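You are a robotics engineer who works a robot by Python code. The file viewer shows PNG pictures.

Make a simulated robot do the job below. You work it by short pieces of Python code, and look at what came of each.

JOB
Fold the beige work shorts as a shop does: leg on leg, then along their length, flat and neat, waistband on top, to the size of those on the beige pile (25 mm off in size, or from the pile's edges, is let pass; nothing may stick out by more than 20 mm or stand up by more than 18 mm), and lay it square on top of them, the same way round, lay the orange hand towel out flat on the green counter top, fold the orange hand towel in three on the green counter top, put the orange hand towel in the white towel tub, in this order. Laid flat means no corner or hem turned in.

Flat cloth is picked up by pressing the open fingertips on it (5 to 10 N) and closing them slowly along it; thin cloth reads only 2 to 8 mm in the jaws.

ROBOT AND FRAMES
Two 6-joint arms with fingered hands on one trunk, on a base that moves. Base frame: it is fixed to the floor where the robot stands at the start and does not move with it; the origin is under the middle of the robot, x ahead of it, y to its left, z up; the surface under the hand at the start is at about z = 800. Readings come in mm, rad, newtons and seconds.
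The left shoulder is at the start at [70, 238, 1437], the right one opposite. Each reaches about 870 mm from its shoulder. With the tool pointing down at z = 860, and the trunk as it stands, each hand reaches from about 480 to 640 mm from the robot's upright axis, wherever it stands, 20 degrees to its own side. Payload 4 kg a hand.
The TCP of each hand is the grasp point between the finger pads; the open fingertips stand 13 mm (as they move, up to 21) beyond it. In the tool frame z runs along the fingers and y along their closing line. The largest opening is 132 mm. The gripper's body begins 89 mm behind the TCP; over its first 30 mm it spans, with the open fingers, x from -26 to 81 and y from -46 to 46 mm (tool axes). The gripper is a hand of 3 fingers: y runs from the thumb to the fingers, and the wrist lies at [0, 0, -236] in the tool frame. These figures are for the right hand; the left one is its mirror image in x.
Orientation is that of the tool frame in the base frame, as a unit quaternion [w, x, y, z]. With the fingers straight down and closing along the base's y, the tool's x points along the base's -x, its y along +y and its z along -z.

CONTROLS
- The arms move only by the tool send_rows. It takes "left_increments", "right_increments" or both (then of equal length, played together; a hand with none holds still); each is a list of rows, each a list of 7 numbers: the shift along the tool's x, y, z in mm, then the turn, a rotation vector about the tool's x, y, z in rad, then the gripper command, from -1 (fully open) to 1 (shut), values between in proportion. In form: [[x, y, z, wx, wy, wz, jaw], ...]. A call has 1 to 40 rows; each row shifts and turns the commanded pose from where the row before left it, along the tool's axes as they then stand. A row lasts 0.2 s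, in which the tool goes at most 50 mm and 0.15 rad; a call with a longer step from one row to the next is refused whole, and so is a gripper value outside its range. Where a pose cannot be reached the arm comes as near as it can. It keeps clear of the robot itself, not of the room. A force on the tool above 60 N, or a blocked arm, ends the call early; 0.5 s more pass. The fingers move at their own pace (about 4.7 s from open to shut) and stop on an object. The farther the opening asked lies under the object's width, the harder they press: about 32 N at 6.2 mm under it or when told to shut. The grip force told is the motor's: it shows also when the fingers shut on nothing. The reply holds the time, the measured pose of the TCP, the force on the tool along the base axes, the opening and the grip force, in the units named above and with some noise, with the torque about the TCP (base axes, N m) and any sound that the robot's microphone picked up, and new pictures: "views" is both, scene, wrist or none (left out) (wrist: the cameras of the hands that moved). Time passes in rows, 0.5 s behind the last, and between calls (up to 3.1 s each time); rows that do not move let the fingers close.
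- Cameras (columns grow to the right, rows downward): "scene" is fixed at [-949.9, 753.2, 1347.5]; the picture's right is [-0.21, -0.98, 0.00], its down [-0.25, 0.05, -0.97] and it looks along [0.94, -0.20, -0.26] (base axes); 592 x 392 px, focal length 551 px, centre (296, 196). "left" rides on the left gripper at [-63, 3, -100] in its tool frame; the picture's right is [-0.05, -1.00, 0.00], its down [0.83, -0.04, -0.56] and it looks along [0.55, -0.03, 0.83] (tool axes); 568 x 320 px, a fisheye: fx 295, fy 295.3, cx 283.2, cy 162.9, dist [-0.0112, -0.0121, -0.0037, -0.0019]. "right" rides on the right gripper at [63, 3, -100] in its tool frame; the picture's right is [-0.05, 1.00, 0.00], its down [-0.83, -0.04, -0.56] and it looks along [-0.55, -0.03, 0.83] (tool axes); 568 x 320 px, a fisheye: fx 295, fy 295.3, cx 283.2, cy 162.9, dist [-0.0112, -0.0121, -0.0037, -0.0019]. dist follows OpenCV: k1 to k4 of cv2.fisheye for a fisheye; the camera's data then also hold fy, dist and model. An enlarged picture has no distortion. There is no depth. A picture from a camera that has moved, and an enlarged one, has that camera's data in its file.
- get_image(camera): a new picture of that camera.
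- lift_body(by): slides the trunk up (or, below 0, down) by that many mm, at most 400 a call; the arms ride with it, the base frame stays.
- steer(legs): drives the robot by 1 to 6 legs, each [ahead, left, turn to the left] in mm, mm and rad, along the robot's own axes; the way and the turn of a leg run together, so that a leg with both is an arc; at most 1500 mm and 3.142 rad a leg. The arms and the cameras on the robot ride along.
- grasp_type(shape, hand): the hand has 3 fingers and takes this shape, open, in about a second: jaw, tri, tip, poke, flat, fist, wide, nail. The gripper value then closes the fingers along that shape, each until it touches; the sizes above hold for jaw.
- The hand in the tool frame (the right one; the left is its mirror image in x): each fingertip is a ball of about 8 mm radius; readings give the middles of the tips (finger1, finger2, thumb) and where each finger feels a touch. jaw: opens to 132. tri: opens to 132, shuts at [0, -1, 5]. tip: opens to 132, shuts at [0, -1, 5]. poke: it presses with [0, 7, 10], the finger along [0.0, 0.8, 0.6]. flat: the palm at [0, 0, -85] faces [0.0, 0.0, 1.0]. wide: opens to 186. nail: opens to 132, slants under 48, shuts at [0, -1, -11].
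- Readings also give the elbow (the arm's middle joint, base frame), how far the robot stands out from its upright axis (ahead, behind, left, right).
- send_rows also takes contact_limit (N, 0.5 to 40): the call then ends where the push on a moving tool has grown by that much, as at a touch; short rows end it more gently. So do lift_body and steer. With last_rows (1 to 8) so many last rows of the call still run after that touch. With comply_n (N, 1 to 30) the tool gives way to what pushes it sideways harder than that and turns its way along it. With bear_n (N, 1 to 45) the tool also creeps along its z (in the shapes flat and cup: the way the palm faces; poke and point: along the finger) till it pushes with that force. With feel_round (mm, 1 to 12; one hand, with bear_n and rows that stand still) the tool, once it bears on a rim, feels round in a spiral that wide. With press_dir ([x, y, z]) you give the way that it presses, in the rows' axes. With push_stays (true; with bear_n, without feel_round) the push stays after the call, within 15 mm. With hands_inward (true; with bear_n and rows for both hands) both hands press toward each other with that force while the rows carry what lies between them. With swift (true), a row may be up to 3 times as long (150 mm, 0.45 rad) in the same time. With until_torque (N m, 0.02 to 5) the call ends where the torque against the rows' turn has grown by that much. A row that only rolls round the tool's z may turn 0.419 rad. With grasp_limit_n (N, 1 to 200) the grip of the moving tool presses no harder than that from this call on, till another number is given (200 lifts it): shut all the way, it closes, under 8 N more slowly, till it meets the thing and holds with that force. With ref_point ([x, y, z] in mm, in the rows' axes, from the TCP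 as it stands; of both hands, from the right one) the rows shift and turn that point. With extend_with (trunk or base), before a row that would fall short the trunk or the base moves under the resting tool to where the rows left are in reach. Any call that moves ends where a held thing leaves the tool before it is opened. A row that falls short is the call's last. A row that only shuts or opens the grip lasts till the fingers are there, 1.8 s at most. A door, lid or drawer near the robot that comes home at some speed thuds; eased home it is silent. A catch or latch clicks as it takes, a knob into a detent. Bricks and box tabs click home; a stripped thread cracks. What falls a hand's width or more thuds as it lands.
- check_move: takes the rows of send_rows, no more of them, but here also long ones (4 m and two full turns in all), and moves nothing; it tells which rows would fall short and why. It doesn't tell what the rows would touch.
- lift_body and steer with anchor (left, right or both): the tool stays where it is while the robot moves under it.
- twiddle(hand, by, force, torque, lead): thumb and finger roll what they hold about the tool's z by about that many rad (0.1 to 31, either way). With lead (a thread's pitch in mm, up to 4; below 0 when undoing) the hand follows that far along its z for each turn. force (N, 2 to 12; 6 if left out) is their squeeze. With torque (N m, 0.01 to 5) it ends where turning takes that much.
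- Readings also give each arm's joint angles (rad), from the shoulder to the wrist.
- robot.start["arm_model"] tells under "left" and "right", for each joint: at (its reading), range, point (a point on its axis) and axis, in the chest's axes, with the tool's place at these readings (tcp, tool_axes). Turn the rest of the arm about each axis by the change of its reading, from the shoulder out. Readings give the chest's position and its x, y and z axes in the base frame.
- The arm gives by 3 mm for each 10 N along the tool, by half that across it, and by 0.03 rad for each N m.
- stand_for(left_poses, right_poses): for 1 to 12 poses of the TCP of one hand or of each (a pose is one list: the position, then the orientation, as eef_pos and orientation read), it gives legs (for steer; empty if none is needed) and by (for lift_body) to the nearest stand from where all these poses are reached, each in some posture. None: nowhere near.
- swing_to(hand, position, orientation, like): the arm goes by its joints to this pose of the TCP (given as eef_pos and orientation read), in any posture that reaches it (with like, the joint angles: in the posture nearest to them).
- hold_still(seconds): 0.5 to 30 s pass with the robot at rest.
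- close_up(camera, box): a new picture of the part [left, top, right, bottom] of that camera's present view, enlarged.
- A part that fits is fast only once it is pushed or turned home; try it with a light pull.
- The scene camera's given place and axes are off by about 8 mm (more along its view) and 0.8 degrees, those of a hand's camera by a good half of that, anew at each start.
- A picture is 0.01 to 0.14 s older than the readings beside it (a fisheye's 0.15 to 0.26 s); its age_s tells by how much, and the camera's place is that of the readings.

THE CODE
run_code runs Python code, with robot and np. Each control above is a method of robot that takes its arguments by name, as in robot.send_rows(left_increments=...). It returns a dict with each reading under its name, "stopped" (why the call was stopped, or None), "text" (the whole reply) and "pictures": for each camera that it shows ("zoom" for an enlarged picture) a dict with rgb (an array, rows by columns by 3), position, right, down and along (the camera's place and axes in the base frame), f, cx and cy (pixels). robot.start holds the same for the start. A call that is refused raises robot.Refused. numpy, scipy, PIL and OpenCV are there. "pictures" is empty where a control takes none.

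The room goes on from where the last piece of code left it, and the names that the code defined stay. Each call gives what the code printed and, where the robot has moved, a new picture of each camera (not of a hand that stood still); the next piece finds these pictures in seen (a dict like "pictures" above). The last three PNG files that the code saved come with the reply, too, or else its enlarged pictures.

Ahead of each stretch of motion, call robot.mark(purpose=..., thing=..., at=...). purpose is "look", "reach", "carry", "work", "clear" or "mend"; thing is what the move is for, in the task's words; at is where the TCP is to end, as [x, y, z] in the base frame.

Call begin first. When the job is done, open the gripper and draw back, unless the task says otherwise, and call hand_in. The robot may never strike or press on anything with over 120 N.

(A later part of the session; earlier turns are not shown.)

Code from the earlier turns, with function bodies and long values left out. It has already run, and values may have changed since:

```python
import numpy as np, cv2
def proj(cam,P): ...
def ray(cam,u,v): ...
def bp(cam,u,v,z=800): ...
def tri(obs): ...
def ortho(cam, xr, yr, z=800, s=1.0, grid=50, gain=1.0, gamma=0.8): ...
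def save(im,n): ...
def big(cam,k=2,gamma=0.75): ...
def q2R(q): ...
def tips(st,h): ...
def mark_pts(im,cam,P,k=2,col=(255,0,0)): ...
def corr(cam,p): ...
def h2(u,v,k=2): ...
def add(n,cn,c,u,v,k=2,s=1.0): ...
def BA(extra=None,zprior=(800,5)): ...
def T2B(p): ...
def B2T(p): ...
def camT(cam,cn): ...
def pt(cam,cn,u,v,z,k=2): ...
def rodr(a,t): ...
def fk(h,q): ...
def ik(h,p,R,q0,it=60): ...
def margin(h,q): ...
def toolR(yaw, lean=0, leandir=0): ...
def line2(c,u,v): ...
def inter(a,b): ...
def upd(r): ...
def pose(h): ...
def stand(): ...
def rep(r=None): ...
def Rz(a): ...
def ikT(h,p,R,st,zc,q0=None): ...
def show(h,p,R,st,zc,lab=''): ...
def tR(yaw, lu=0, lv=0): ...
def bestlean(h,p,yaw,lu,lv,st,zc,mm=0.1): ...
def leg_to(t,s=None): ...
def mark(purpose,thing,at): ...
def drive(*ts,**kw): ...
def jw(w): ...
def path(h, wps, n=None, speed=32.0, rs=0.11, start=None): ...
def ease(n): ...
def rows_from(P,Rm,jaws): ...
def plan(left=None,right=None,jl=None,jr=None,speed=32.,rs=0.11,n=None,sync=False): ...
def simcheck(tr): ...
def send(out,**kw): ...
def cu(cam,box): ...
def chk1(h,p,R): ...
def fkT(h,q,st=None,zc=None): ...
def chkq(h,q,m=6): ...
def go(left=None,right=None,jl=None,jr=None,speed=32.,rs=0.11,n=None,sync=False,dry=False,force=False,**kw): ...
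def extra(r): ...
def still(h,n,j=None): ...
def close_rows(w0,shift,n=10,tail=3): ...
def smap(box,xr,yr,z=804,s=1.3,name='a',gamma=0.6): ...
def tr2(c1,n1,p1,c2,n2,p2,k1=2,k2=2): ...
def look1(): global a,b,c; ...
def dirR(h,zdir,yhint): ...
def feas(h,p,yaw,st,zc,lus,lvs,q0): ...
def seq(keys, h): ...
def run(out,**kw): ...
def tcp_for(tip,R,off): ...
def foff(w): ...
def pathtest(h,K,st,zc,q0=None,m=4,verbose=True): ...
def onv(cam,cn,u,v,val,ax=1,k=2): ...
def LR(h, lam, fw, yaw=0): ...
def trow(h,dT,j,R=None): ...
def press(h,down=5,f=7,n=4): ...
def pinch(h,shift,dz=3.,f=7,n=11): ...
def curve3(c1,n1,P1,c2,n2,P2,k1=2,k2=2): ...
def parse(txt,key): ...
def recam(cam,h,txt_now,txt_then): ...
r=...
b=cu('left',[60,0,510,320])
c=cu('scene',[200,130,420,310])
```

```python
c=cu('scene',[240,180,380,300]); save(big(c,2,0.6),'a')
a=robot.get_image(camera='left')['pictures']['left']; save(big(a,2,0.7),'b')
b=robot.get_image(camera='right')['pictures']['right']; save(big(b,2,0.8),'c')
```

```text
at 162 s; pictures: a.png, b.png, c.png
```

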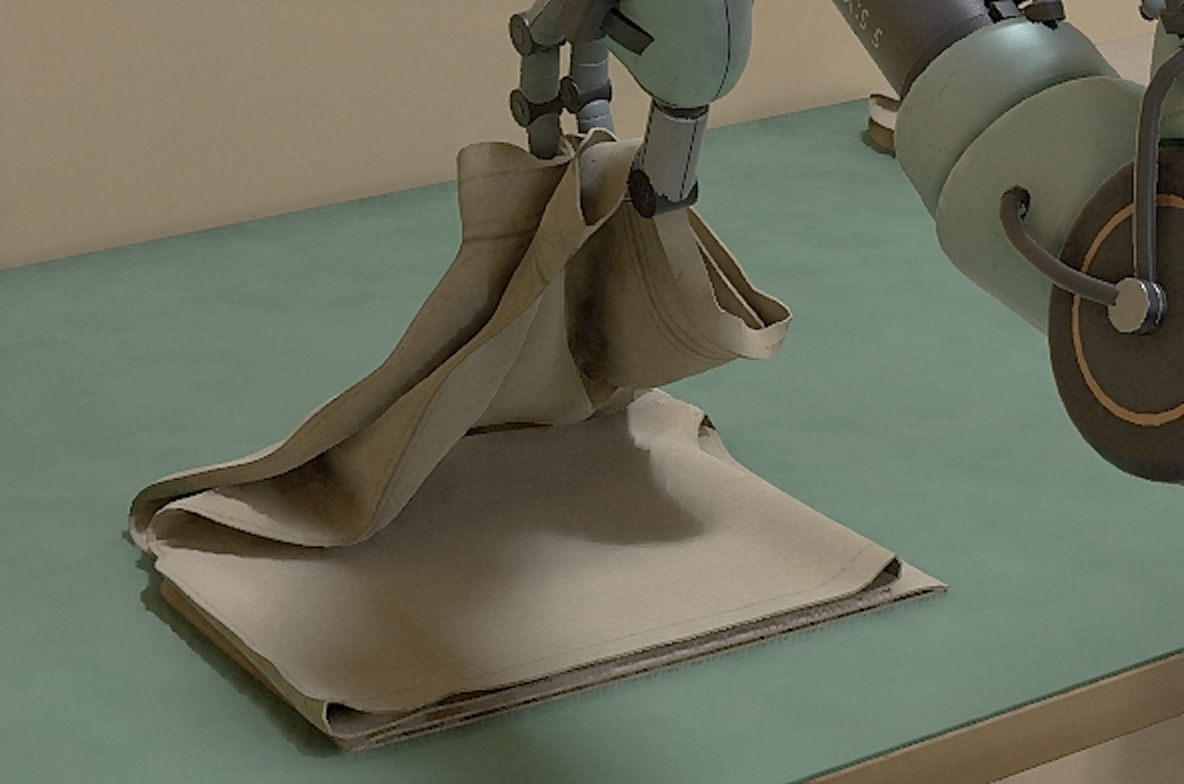

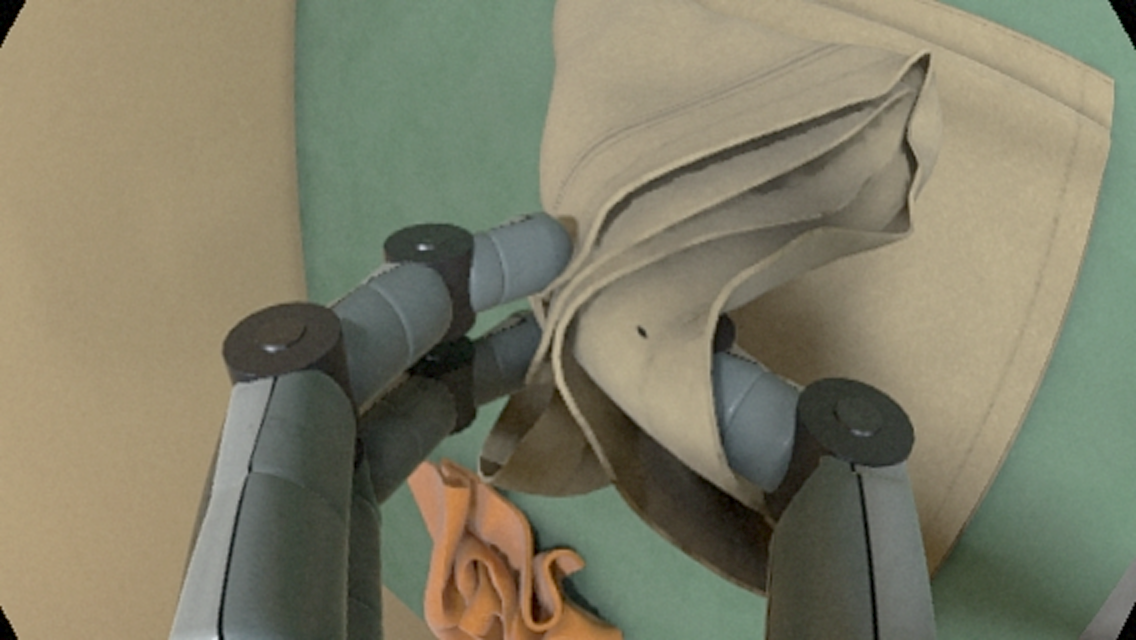

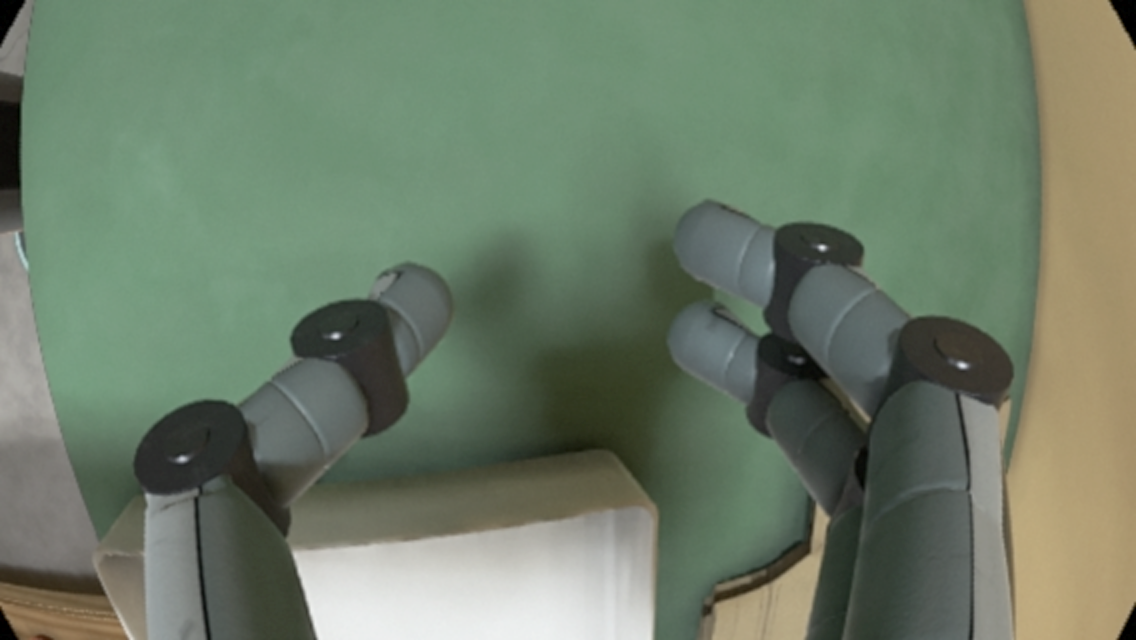

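```python
print(pt(c,'scene',135,530,810), pt(c,'scene',350,748,801), pt(c,'scene',945,588,801), pt(c,'scene',330,705,812))
mark('work','beige work shorts',[455,218,885])
r=go(left=[((520,218,945),LR('left',10,41)),((455,218,888),LR('left',10,42))],speed=11,views='none')
c=cu('scene',[240,180,380,300]); save(big(c,2,0.6),'a')
a=robot.get_image(camera='left')['pictures']['left']; save(big(a,2,0.7),'b')
```

```text
[648.6 366.7 810. ] [439.  404.3 801. ] [421.9 127.3 801. ] [453.8 402.9 812. ]
left rows 14 worst err 0.0 min marg 0.19 max dq 0.05 end q [-0.65  0.31  0.    2.29  0.29 -0.87  0.13]
stopped: None
t 165.6 stand [ 80.3 -17.6] -0.4 chest z 1335.7
left [455.5 217.3 887.9] y [0.74 0.   0.67] z [ 0.66 -0.18 -0.73] w 9.3 gf 32.2 F [ 0.4  0.2 -0.7] q [-0.65  0.3   0.    2.3   0.29 -0.87  0.12]
right [ 571.1 -184.9  960.4] y [ 0.97 -0.01  0.26] z [ 0.25  0.35 -0.91] w 42.6 gf 0.0 F [-0.3  0.   0.4] q [ 0.18  0.04  0.    1.98  0.42 -1.86  0.13]
at 166 s; pictures: scene, left, a.png, b.png
```

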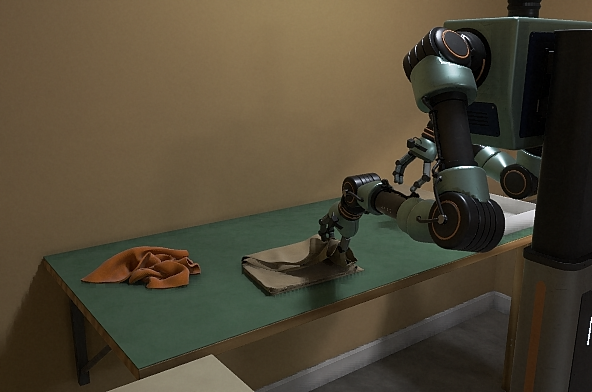

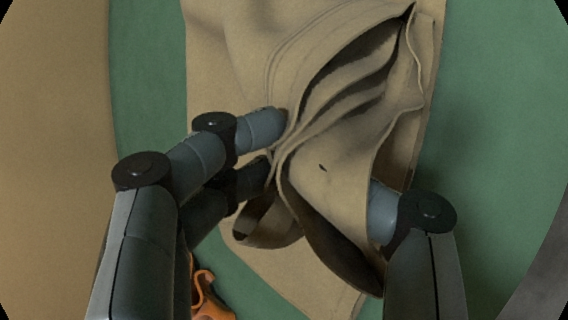

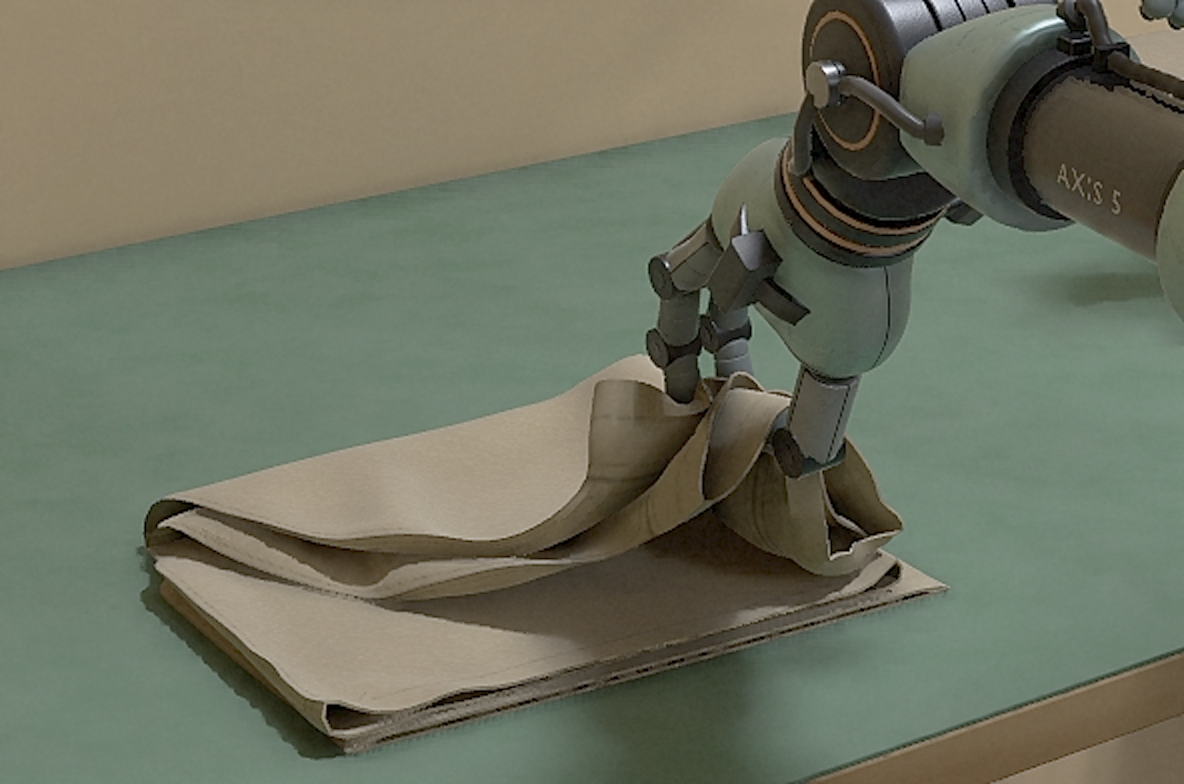

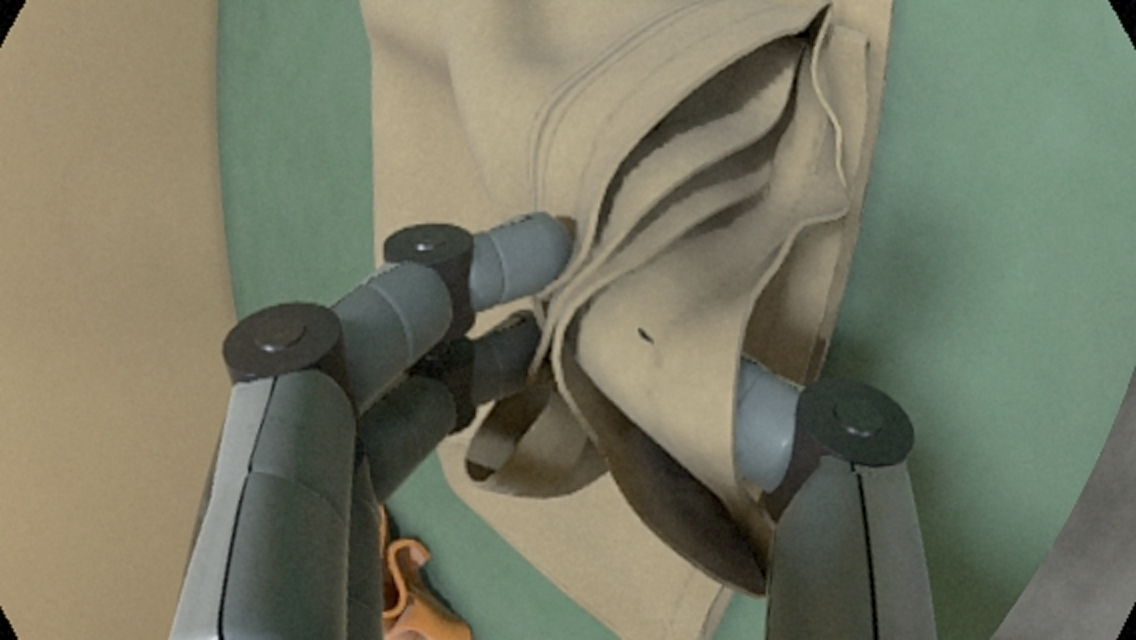

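```python
cs=cu('scene',[225,200,385,306])
o1=ortho(camT(cs,'scene'),(300,720),(50,470),z=810,s=1.6,gamma=0.6)
o2=ortho(camT(a,'left'),(300,720),(50,470),z=812,s=1.6,gamma=0.8)
save(np.hstack([o1,o2]),'a')
```

```text
at 166 s; pictures: a.png
```

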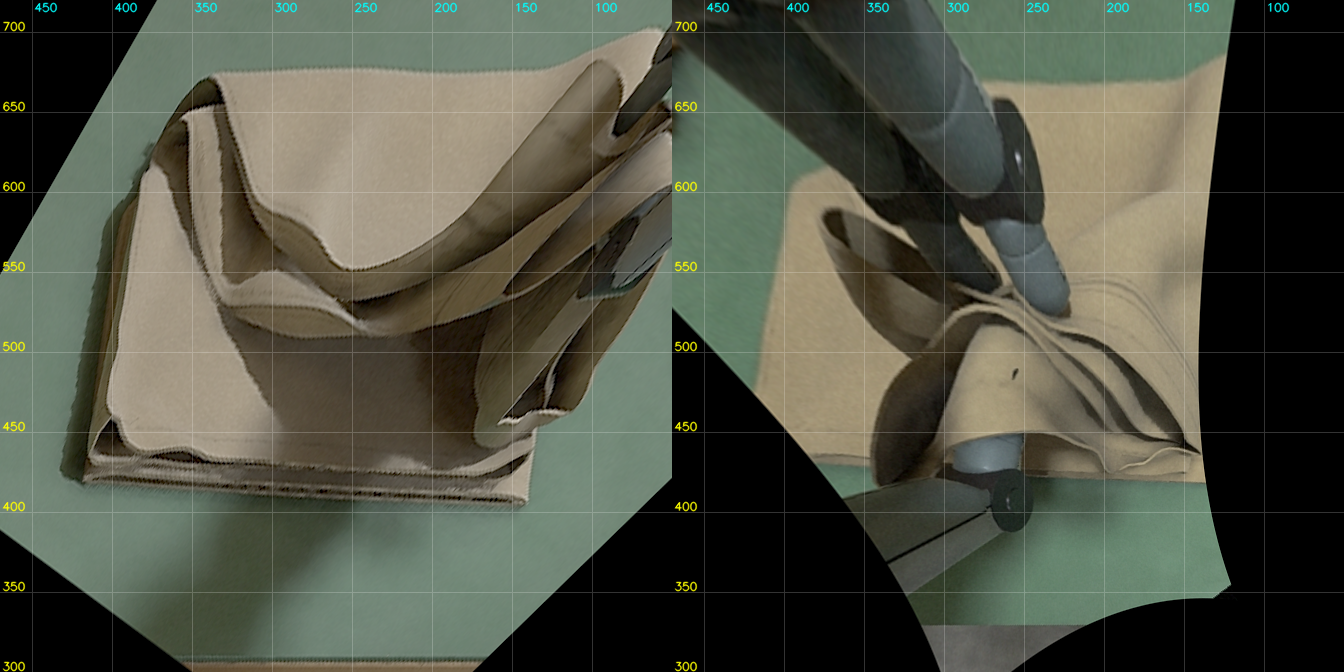

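```python
mark('work','beige work shorts',[402,218,845])
r=go(left=[((425,218,866),LR('left',10,42)),((402,218,846),LR('left',10,42))],speed=9,views='none')
c=cu('scene',[240,190,390,310]); save(big(c,2,0.6),'a')
a=robot.get_image(camera='left')['pictures']['left']; save(big(a,2,0.7),'b')
o1=ortho(camT(c,'scene'),(300,720),(50,470),z=815,s=1.6,gamma=0.6)
o2=ortho(camT(a,'left'),(300,720),(50,470),z=815,s=1.6,gamma=0.8)
save(np.hstack([o1,o2]),'c')
```

```text
left rows 11 worst err 0.0 min marg 0.22 max dq 0.03 end q [-0.82  0.27  0.    2.23  0.28 -0.65  0.06]
stopped: None
t 168.2 stand [ 80.3 -17.6] -0.4 chest z 1335.7
left [402.4 218.1 845.8] y [0.74 0.   0.67] z [ 0.66 -0.17 -0.73] w 9.3 gf 31.7 F [ 0.4  0.2 -0.2] q [-0.82  0.26  0.    2.23  0.28 -0.64  0.04]
right [ 571.  -185.   960.4] y [ 0.97 -0.01  0.26] z [ 0.25  0.35 -0.91] w 42.6 gf 0.1 F [-0.4 -0.1  0.5] q [ 0.18  0.04  0.    1.98  0.42 -1.86  0.13]
at 168 s; pictures: scene, left, a.png, b.png, c.png
```

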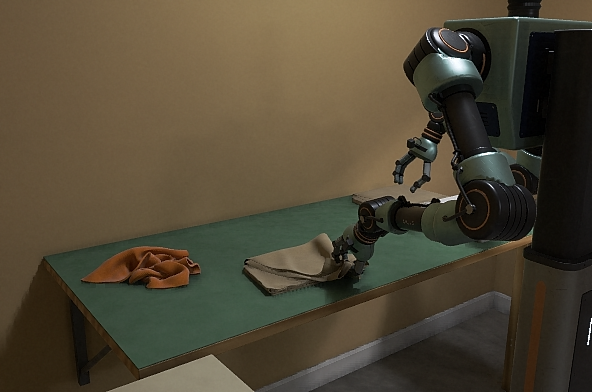

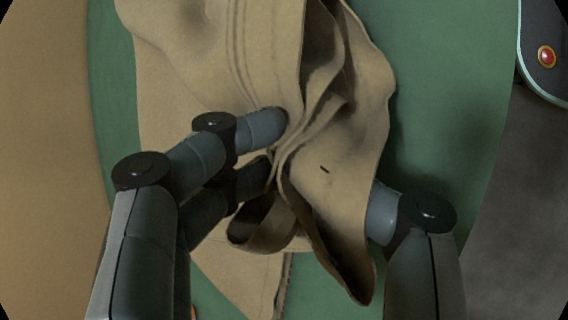

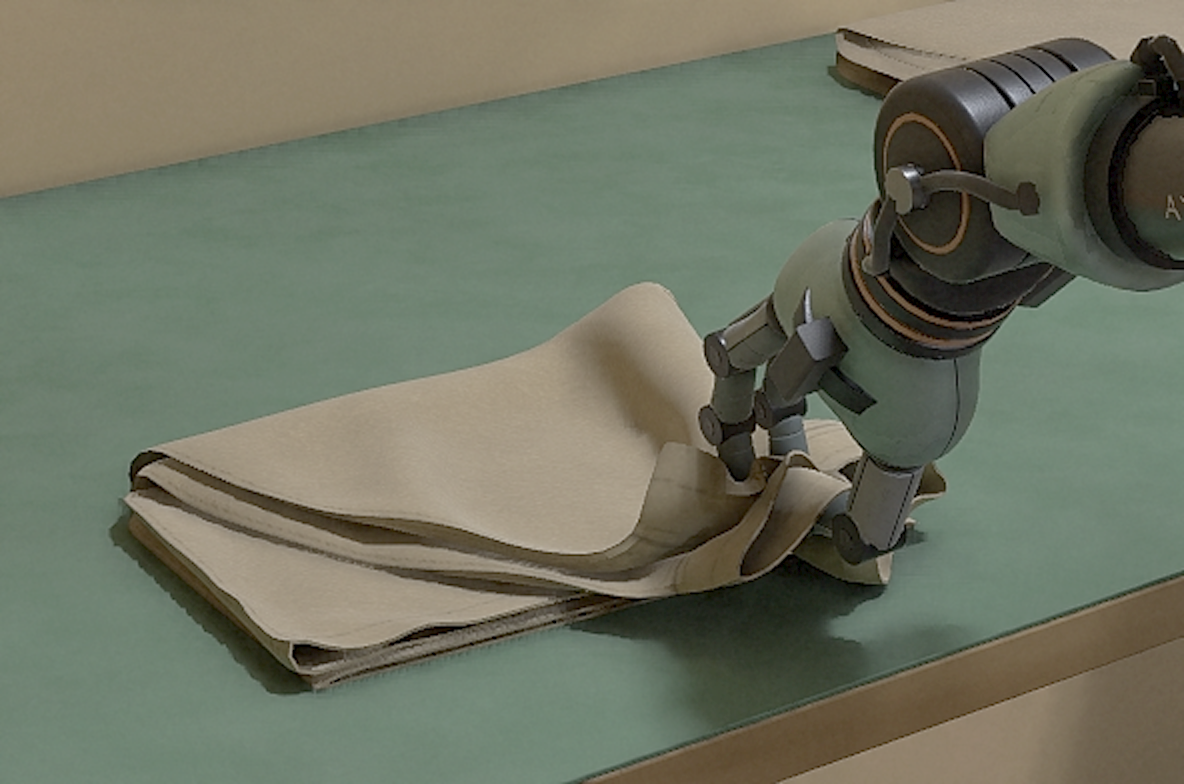

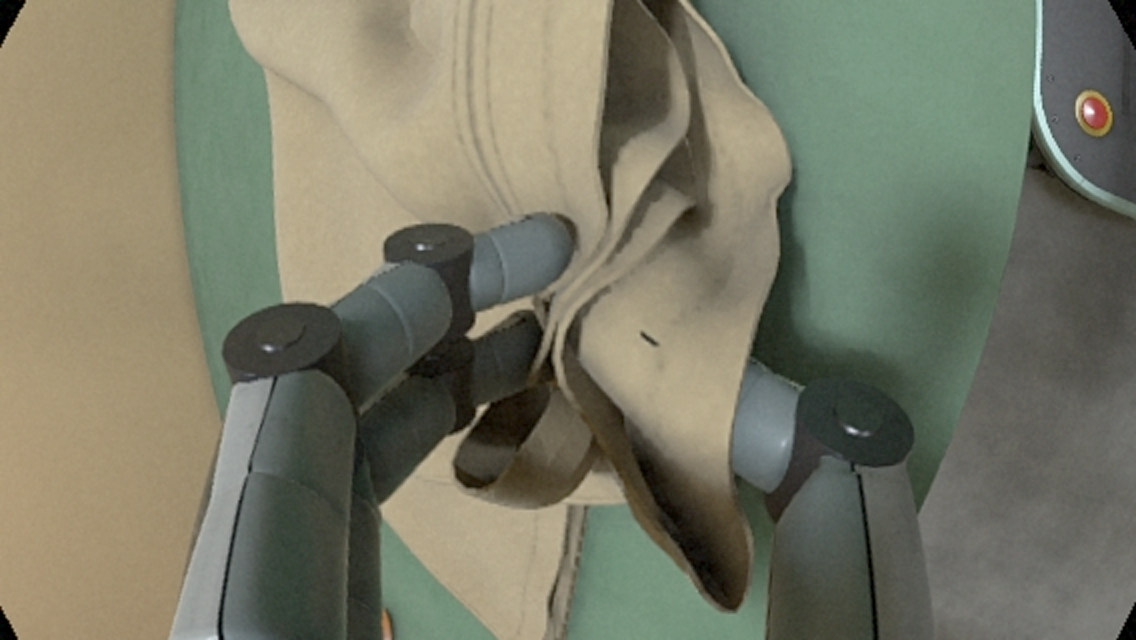

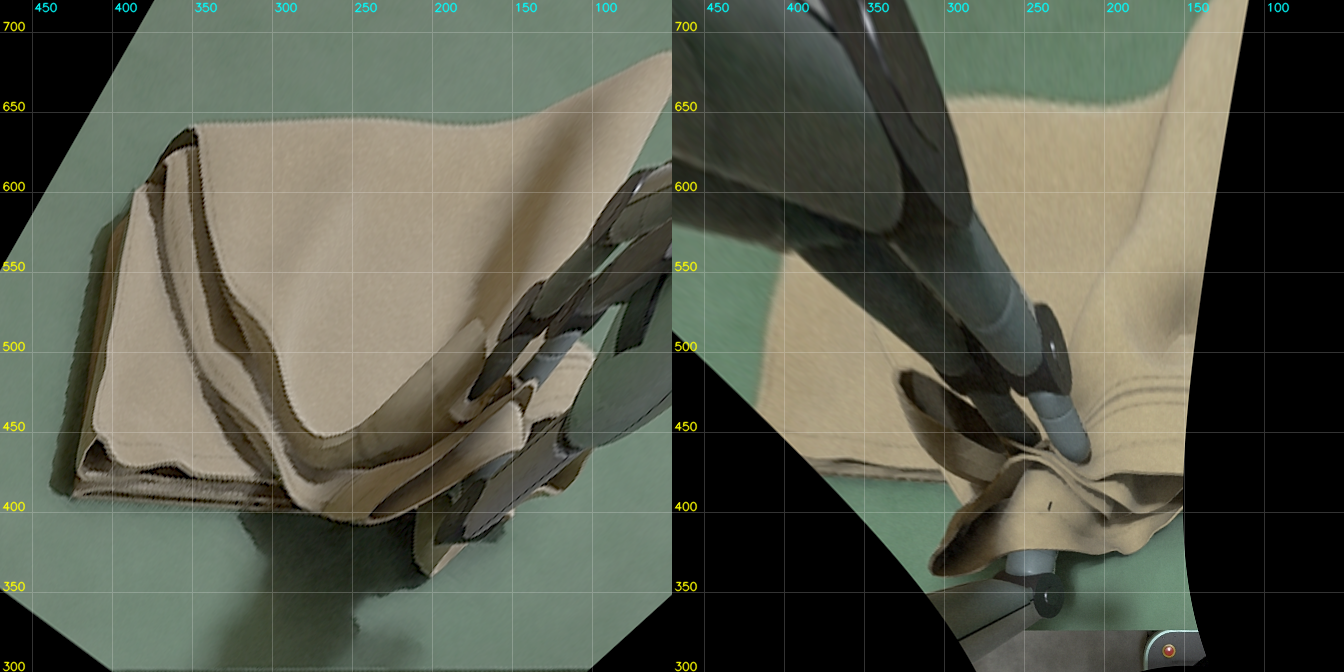

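```python
mark('work','beige work shorts',[394,218,841])
rows=seq([((398,218,843),None,0,1),((394,218,841),None,0,2),((386,218,848),None,40,9),(None,None,40,2)],'left')
r=run({'left':rows},views='none')
c=cu('scene',[240,190,390,310]); save(big(c,2,0.6),'a')
a=robot.get_image(camera='left')['pictures']['left']; save(big(a,2,0.7),'b')
```

```text
stopped: None
t 171.2 stand [ 80.3 -17.6] -0.4 chest z 1335.7
left [385.5 217.7 848.4] y [ 0.74 -0.    0.67] z [ 0.66 -0.17 -0.73] w 39.1 gf 0.0 F [-0.2  0.3  0. ] q [-0.88  0.27  0.    2.26  0.26 -0.61  0.06]
right [ 570.9 -185.   960.5] y [ 0.97 -0.01  0.26] z [ 0.25  0.35 -0.91] w 42.6 gf 0.0 F [-0.3  0.   0.4] q [ 0.18  0.04  0.    1.98  0.42 -1.86  0.13]
  >> left_mean force: [-0.2, 0.08, -0.16]
  >> right_mean force: [-0.28, -0.1, 0.49]
at 171 s; pictures: scene, left, a.png, b.png
```

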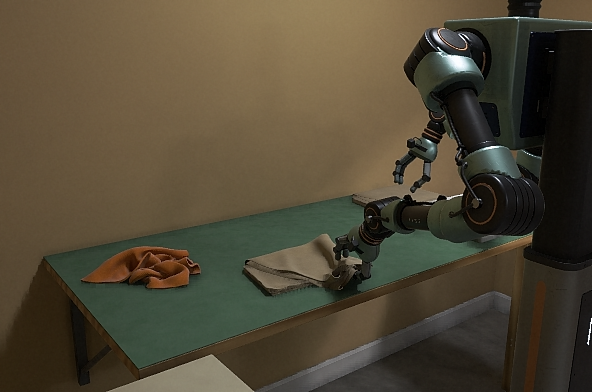

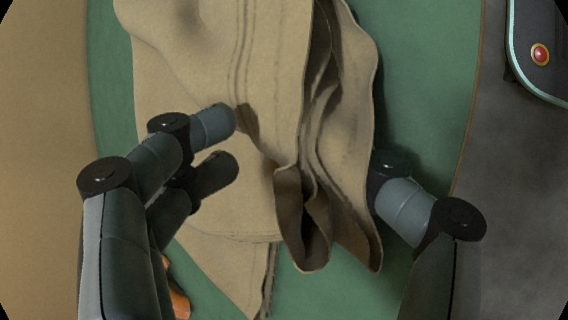

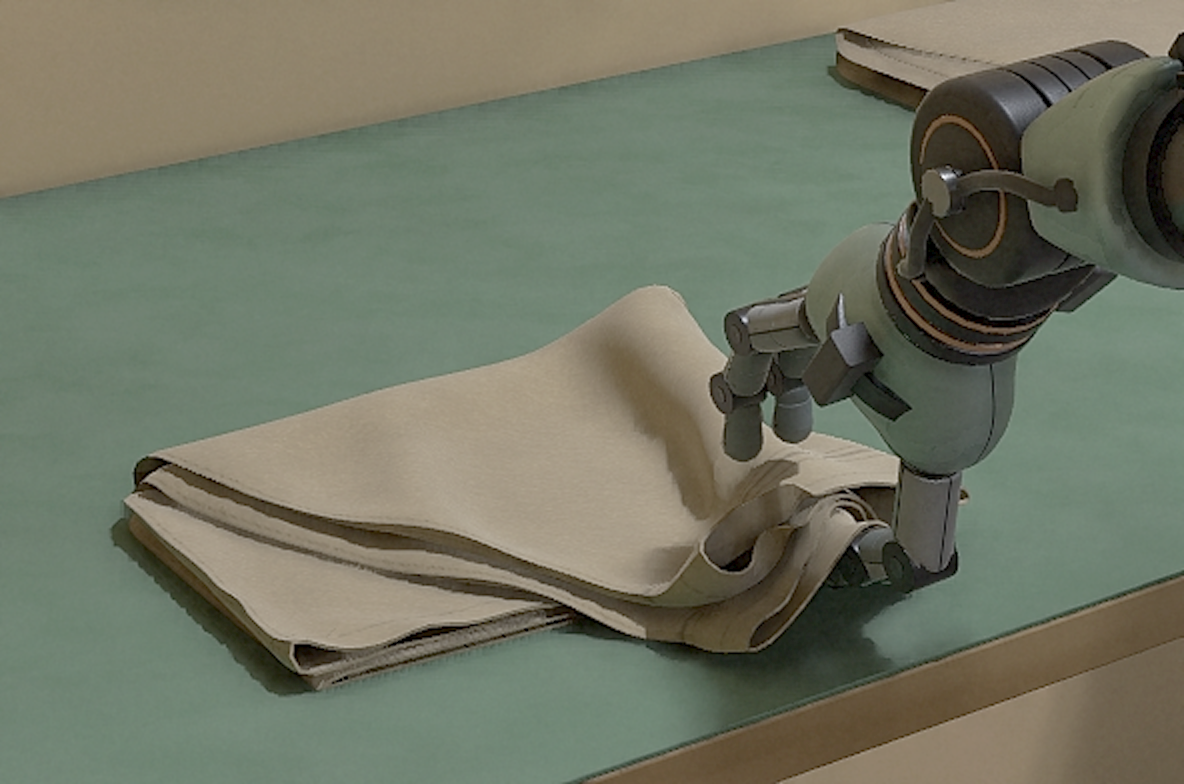

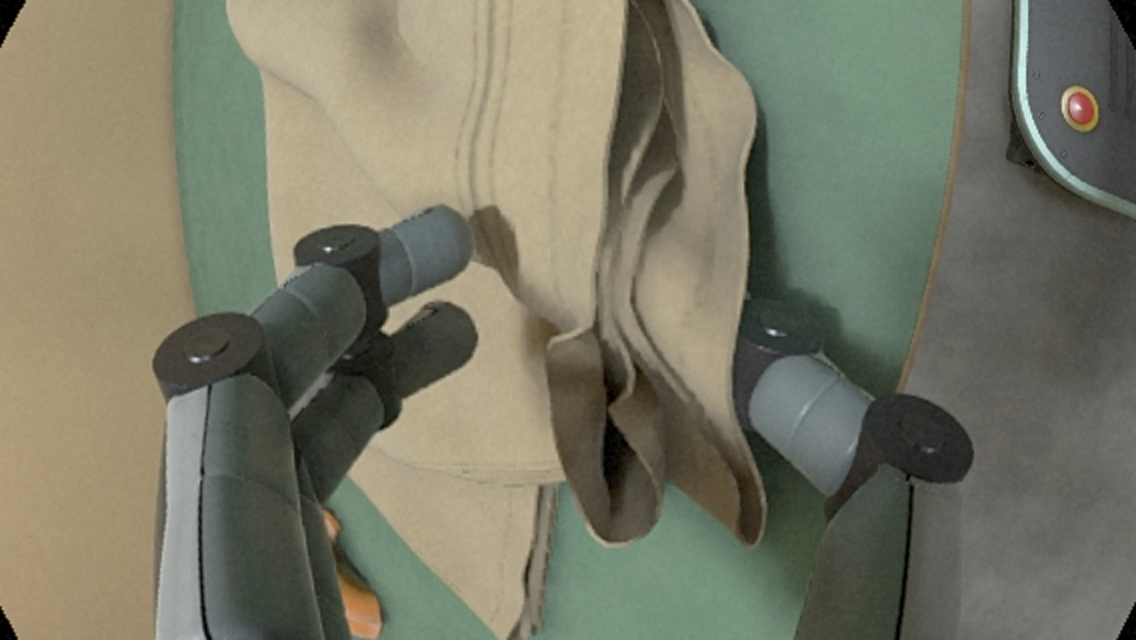

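```python
mark('clear','beige work shorts',[470,240,980])
r=go(left=[((350,218,849),LR('left',10,42)),((338,218,862),LR('left',10,42)),((350,222,905),LR('left',10,44)),((470,240,980),LR('left',8,35))],jl=jw(43),speed=16,views='none')
c=cu('scene',[240,190,390,310]); save(big(c,2,0.6),'a')
a=robot.get_image(camera='left')['pictures']['left']; save(big(a,2,0.7),'b')
o1=ortho(camT(c,'scene'),(300,720),(50,470),z=815,s=1.6,gamma=0.6)
o2=ortho(camT(a,'left'),(300,720),(50,470),z=815,s=1.6,gamma=0.8)
save(np.hstack([o1,o2]),'c')
```

```text
left rows 19 worst err 48.2 min marg 0.00 max dq 0.11 end q [-0.47  0.73  0.    2.51  0.45 -1.26  0.56]
left hand would fall short: row 10, 11, 12, 13, 14, 15 (row 10: joint 3 at its end (1 is at the shoulder); short by 8.0 mm and 0.017 rad; the last pose is in reach with the trunk moved by 50.0 mm; with extend_with the robot looks for a place from which the rows are in reach)
left fingertips at the last pose, as now bent (base frame): [[354.0, 414.0, 993.0], [346.0, 436.0, 990.0], [307.0, 405.0, 958.0]]
Traceback (most recent call last):
  File "code78", line 2, in <module>
    r=go(left=[((350,218,849),LR('left',10,42)),((338,218,862),LR('left',10,42)),((350,222,905),LR('left',10,44)),((470,240,980),LR('left',8,35))],jl=jw(43),speed=16,views='none')
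  File "code21", line 10, in go
    if not ok and not force: raise RuntimeError('path not reachable; nothing moved')
                             ^^^^^^^^^^^^^^^^^^^^^^^^^^^^^^^^^^^^^^^^^^^^^^^^^^^^^^^
RuntimeError: path not reachable; nothing moved
at 171 s; pictures: scene
```

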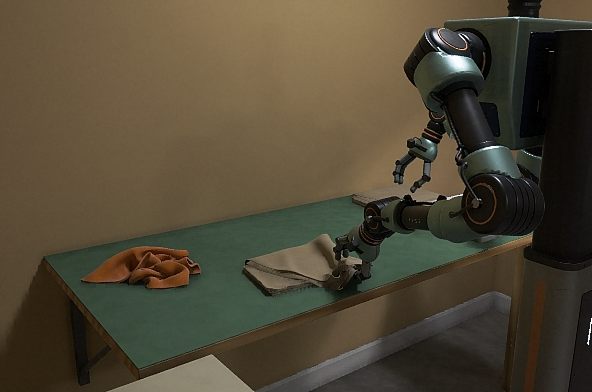

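```python
path=[((350,218,848),LR('left',10,41)),((336,218,858),LR('left',10,37)),((352,222,895),LR('left',10,30)),((490,240,955),LR('left',8,25))]
r=go(left=path,jl=jw(43),speed=16,views='none')
c=cu('scene',[240,190,390,310]); save(big(c,2,0.6),'a')
a=robot.get_image(camera='left')['pictures']['left']; save(big(a,2,0.7),'b')
o1=ortho(camT(c,'scene'),(300,720),(50,470),z=815,s=1.6,gamma=0.6)
o2=ortho(camT(a,'left'),(300,720),(50,470),z=815,s=1.6,gamma=0.8)
save(np.hstack([o1,o2]),'c')
```

```text
Traceback (most recent call last):
  File "code79", line 2, in <module>
    r=go(left=path,jl=jw(43),speed=16,views='none')
  File "code21", line 4, in go
    out,tr=plan(left,right,jl,jr,speed,rs,n,sync)
           ~~~~^^^^^^^^^^^^^^^^^^^^^^^^^^^^^^^^^^
  File "code15", line 35, in plan
    PP={h:path(h,w,speed=speed,rs=rs) for h,w in W.items()}
          ~~~~^^^^^^^^^^^^^^^^^^^^^^^
TypeError: 'list' object is not callable
at 171 s; pictures: none, as the robot has not moved
```

```python
import linecache,re
def findsrc(name):
    out=[]
    for i in range(1,200):
        L=linecache.getlines('code%d'%i)
        for j,l in enumerate(L):
            if l.startswith('def %s('%name):
                k=j+1
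                while k<len(L) and (L[k].startswith(' ') or L[k].strip()==''): k+=1
                out.append((i,''.join(L[j:k])))
    return out
s_=findsrc('path'); print([i for i,_ in s_]); print(s_[-1][1])
wp_=path
exec(s_[-1][1])
print(findsrc('plan')[-1][1])
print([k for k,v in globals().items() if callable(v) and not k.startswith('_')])
```

```text
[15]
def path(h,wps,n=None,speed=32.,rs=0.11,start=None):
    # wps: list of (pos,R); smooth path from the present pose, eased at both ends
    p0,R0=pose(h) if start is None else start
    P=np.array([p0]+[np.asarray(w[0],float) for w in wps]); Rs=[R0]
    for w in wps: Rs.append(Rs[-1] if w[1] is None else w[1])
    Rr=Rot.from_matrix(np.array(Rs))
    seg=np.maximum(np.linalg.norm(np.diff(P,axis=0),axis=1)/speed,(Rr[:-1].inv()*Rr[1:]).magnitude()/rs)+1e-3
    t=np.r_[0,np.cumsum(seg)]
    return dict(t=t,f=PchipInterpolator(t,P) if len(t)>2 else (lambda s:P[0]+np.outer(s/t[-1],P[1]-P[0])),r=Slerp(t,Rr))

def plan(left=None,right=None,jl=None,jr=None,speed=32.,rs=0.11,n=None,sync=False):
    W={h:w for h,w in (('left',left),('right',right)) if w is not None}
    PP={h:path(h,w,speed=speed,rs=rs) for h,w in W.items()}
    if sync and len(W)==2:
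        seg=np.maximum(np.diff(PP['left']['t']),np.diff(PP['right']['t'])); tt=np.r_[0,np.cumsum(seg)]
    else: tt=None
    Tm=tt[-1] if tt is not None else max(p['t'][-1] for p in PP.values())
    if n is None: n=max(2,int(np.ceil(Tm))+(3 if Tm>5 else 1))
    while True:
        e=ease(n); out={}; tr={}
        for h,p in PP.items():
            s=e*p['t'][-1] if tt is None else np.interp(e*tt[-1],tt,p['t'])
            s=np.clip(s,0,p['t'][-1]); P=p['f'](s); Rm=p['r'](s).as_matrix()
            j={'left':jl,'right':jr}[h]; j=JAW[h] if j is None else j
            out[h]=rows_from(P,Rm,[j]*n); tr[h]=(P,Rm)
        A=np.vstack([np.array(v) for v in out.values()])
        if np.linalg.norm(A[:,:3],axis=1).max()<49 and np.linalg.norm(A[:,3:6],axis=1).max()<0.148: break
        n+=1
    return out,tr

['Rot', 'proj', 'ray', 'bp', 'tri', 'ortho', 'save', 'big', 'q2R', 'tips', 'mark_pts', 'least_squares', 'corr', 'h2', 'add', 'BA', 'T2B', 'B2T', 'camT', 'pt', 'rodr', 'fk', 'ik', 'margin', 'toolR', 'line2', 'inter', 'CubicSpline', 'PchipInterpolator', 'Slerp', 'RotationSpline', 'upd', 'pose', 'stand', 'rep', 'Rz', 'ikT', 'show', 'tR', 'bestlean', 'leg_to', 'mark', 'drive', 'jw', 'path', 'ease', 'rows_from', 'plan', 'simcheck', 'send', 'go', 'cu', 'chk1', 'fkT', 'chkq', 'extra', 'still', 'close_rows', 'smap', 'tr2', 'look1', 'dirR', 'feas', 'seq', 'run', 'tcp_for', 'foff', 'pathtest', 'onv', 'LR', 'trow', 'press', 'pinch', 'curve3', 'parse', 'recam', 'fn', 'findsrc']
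at 171 s; pictures: none, as the robot has not moved
```

```python
r=go(left=wp_,jl=jw(43),speed=16,views='none')
c=cu('scene',[240,190,390,310]); save(big(c,2,0.6),'a')
a=robot.get_image(camera='left')['pictures']['left']; save(big(a,2,0.7),'b')
o1=ortho(camT(c,'scene'),(300,720),(50,470),z=815,s=1.6,gamma=0.6)
o2=ortho(camT(a,'left'),(300,720),(50,470),z=815,s=1.6,gamma=0.8)
save(np.hstack([o1,o2]),'c')
```

```text
left rows 19 worst err 13.1 min marg 0.00 max dq 0.12 end q [-0.24  0.49  0.    2.35  0.5  -1.56  0.34]
left hand would fall short: row 9, 10, 11 (row 9: joint 3 at its end (1 is at the shoulder); short by 8.0 mm and 0.0 rad; another posture of the arm reaches the last pose; with extend_with the robot looks for a place from which the rows are in reach)
left fingertips at the last pose, as now bent (base frame): [[374.0, 423.0, 963.0], [365.0, 445.0, 960.0], [322.0, 412.0, 937.0]]
Traceback (most recent call last):
  File "code81", line 1, in <module>
    r=go(left=wp_,jl=jw(43),speed=16,views='none')
  File "code21", line 10, in go
    if not ok and not force: raise RuntimeError('path not reachable; nothing moved')
                             ^^^^^^^^^^^^^^^^^^^^^^^^^^^^^^^^^^^^^^^^^^^^^^^^^^^^^^^
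RuntimeError: path not reachable; nothing moved
at 171 s; pictures: scene
```

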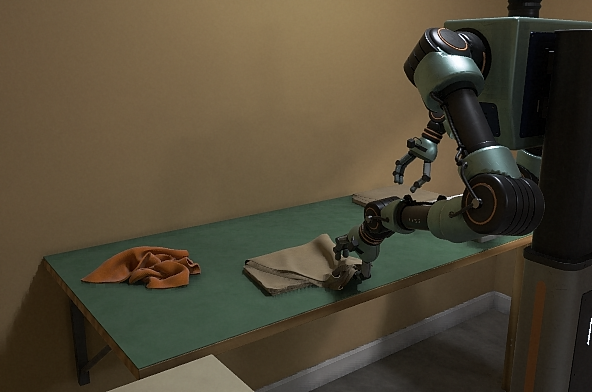

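```python
mark('clear','beige work shorts',[338,218,902])
r=go(left=[((352,218,848),LR('left',10,40)),((338,218,852),LR('left',10,36))],jl=jw(43),speed=14,views='none')
r=upd(robot.lift_body(by=50)); rep(r)
c=cu('scene',[240,190,390,310]); save(big(c,2,0.6),'a')
a=robot.get_image(camera='left')['pictures']['left']; save(big(a,2,0.7),'b')
o1=ortho(camT(c,'scene'),(300,720),(50,470),z=815,s=1.6,gamma=0.6)
o2=ortho(camT(a,'left'),(300,720),(50,470),z=815,s=1.6,gamma=0.8)
save(np.hstack([o1,o2]),'c')
```

```text
left rows 5 worst err 0.0 min marg 0.15 max dq 0.05 end q [-1.    0.34  0.    2.34  0.23 -0.67  0.17]
stopped: None
t 172.7 stand [ 80.3 -17.6] -0.4 chest z 1335.7
left [337.6 219.  851.6] y [ 0.81 -0.    0.59] z [ 0.58 -0.17 -0.8 ] w 41.5 gf 0.0 F [-0.2  0.3 -0.3] q [-1.    0.32  0.    2.35  0.22 -0.68  0.15]
right [ 570.8 -184.9  960.5] y [ 0.97 -0.01  0.26] z [ 0.25  0.35 -0.91] w 42.6 gf 0.1 F [-0.4 -0.1  0.4] q [ 0.18  0.04  0.    1.98  0.42 -1.86  0.13]
stopped: None
t 173.9 stand [ 80.3 -17.6] -0.4 chest z 1385.5
left [338.1 218.3 901.3] y [ 0.81 -0.    0.59] z [ 0.58 -0.17 -0.8 ] w 41.5 gf 0.1 F [-0.3 -0.1  0.1] q [-1.    0.32  0.    2.34  0.22 -0.68  0.14]
right [ 571.1 -185.3 1010.2] y [ 0.97 -0.01  0.26] z [ 0.25  0.35 -0.91] w 42.6 gf 0.1 F [-0.3 -0.3  0.7] q [ 0.18  0.04  0.    1.98  0.42 -1.86  0.13]
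at 174 s; pictures: scene, right, left, a.png, b.png, c.png
```

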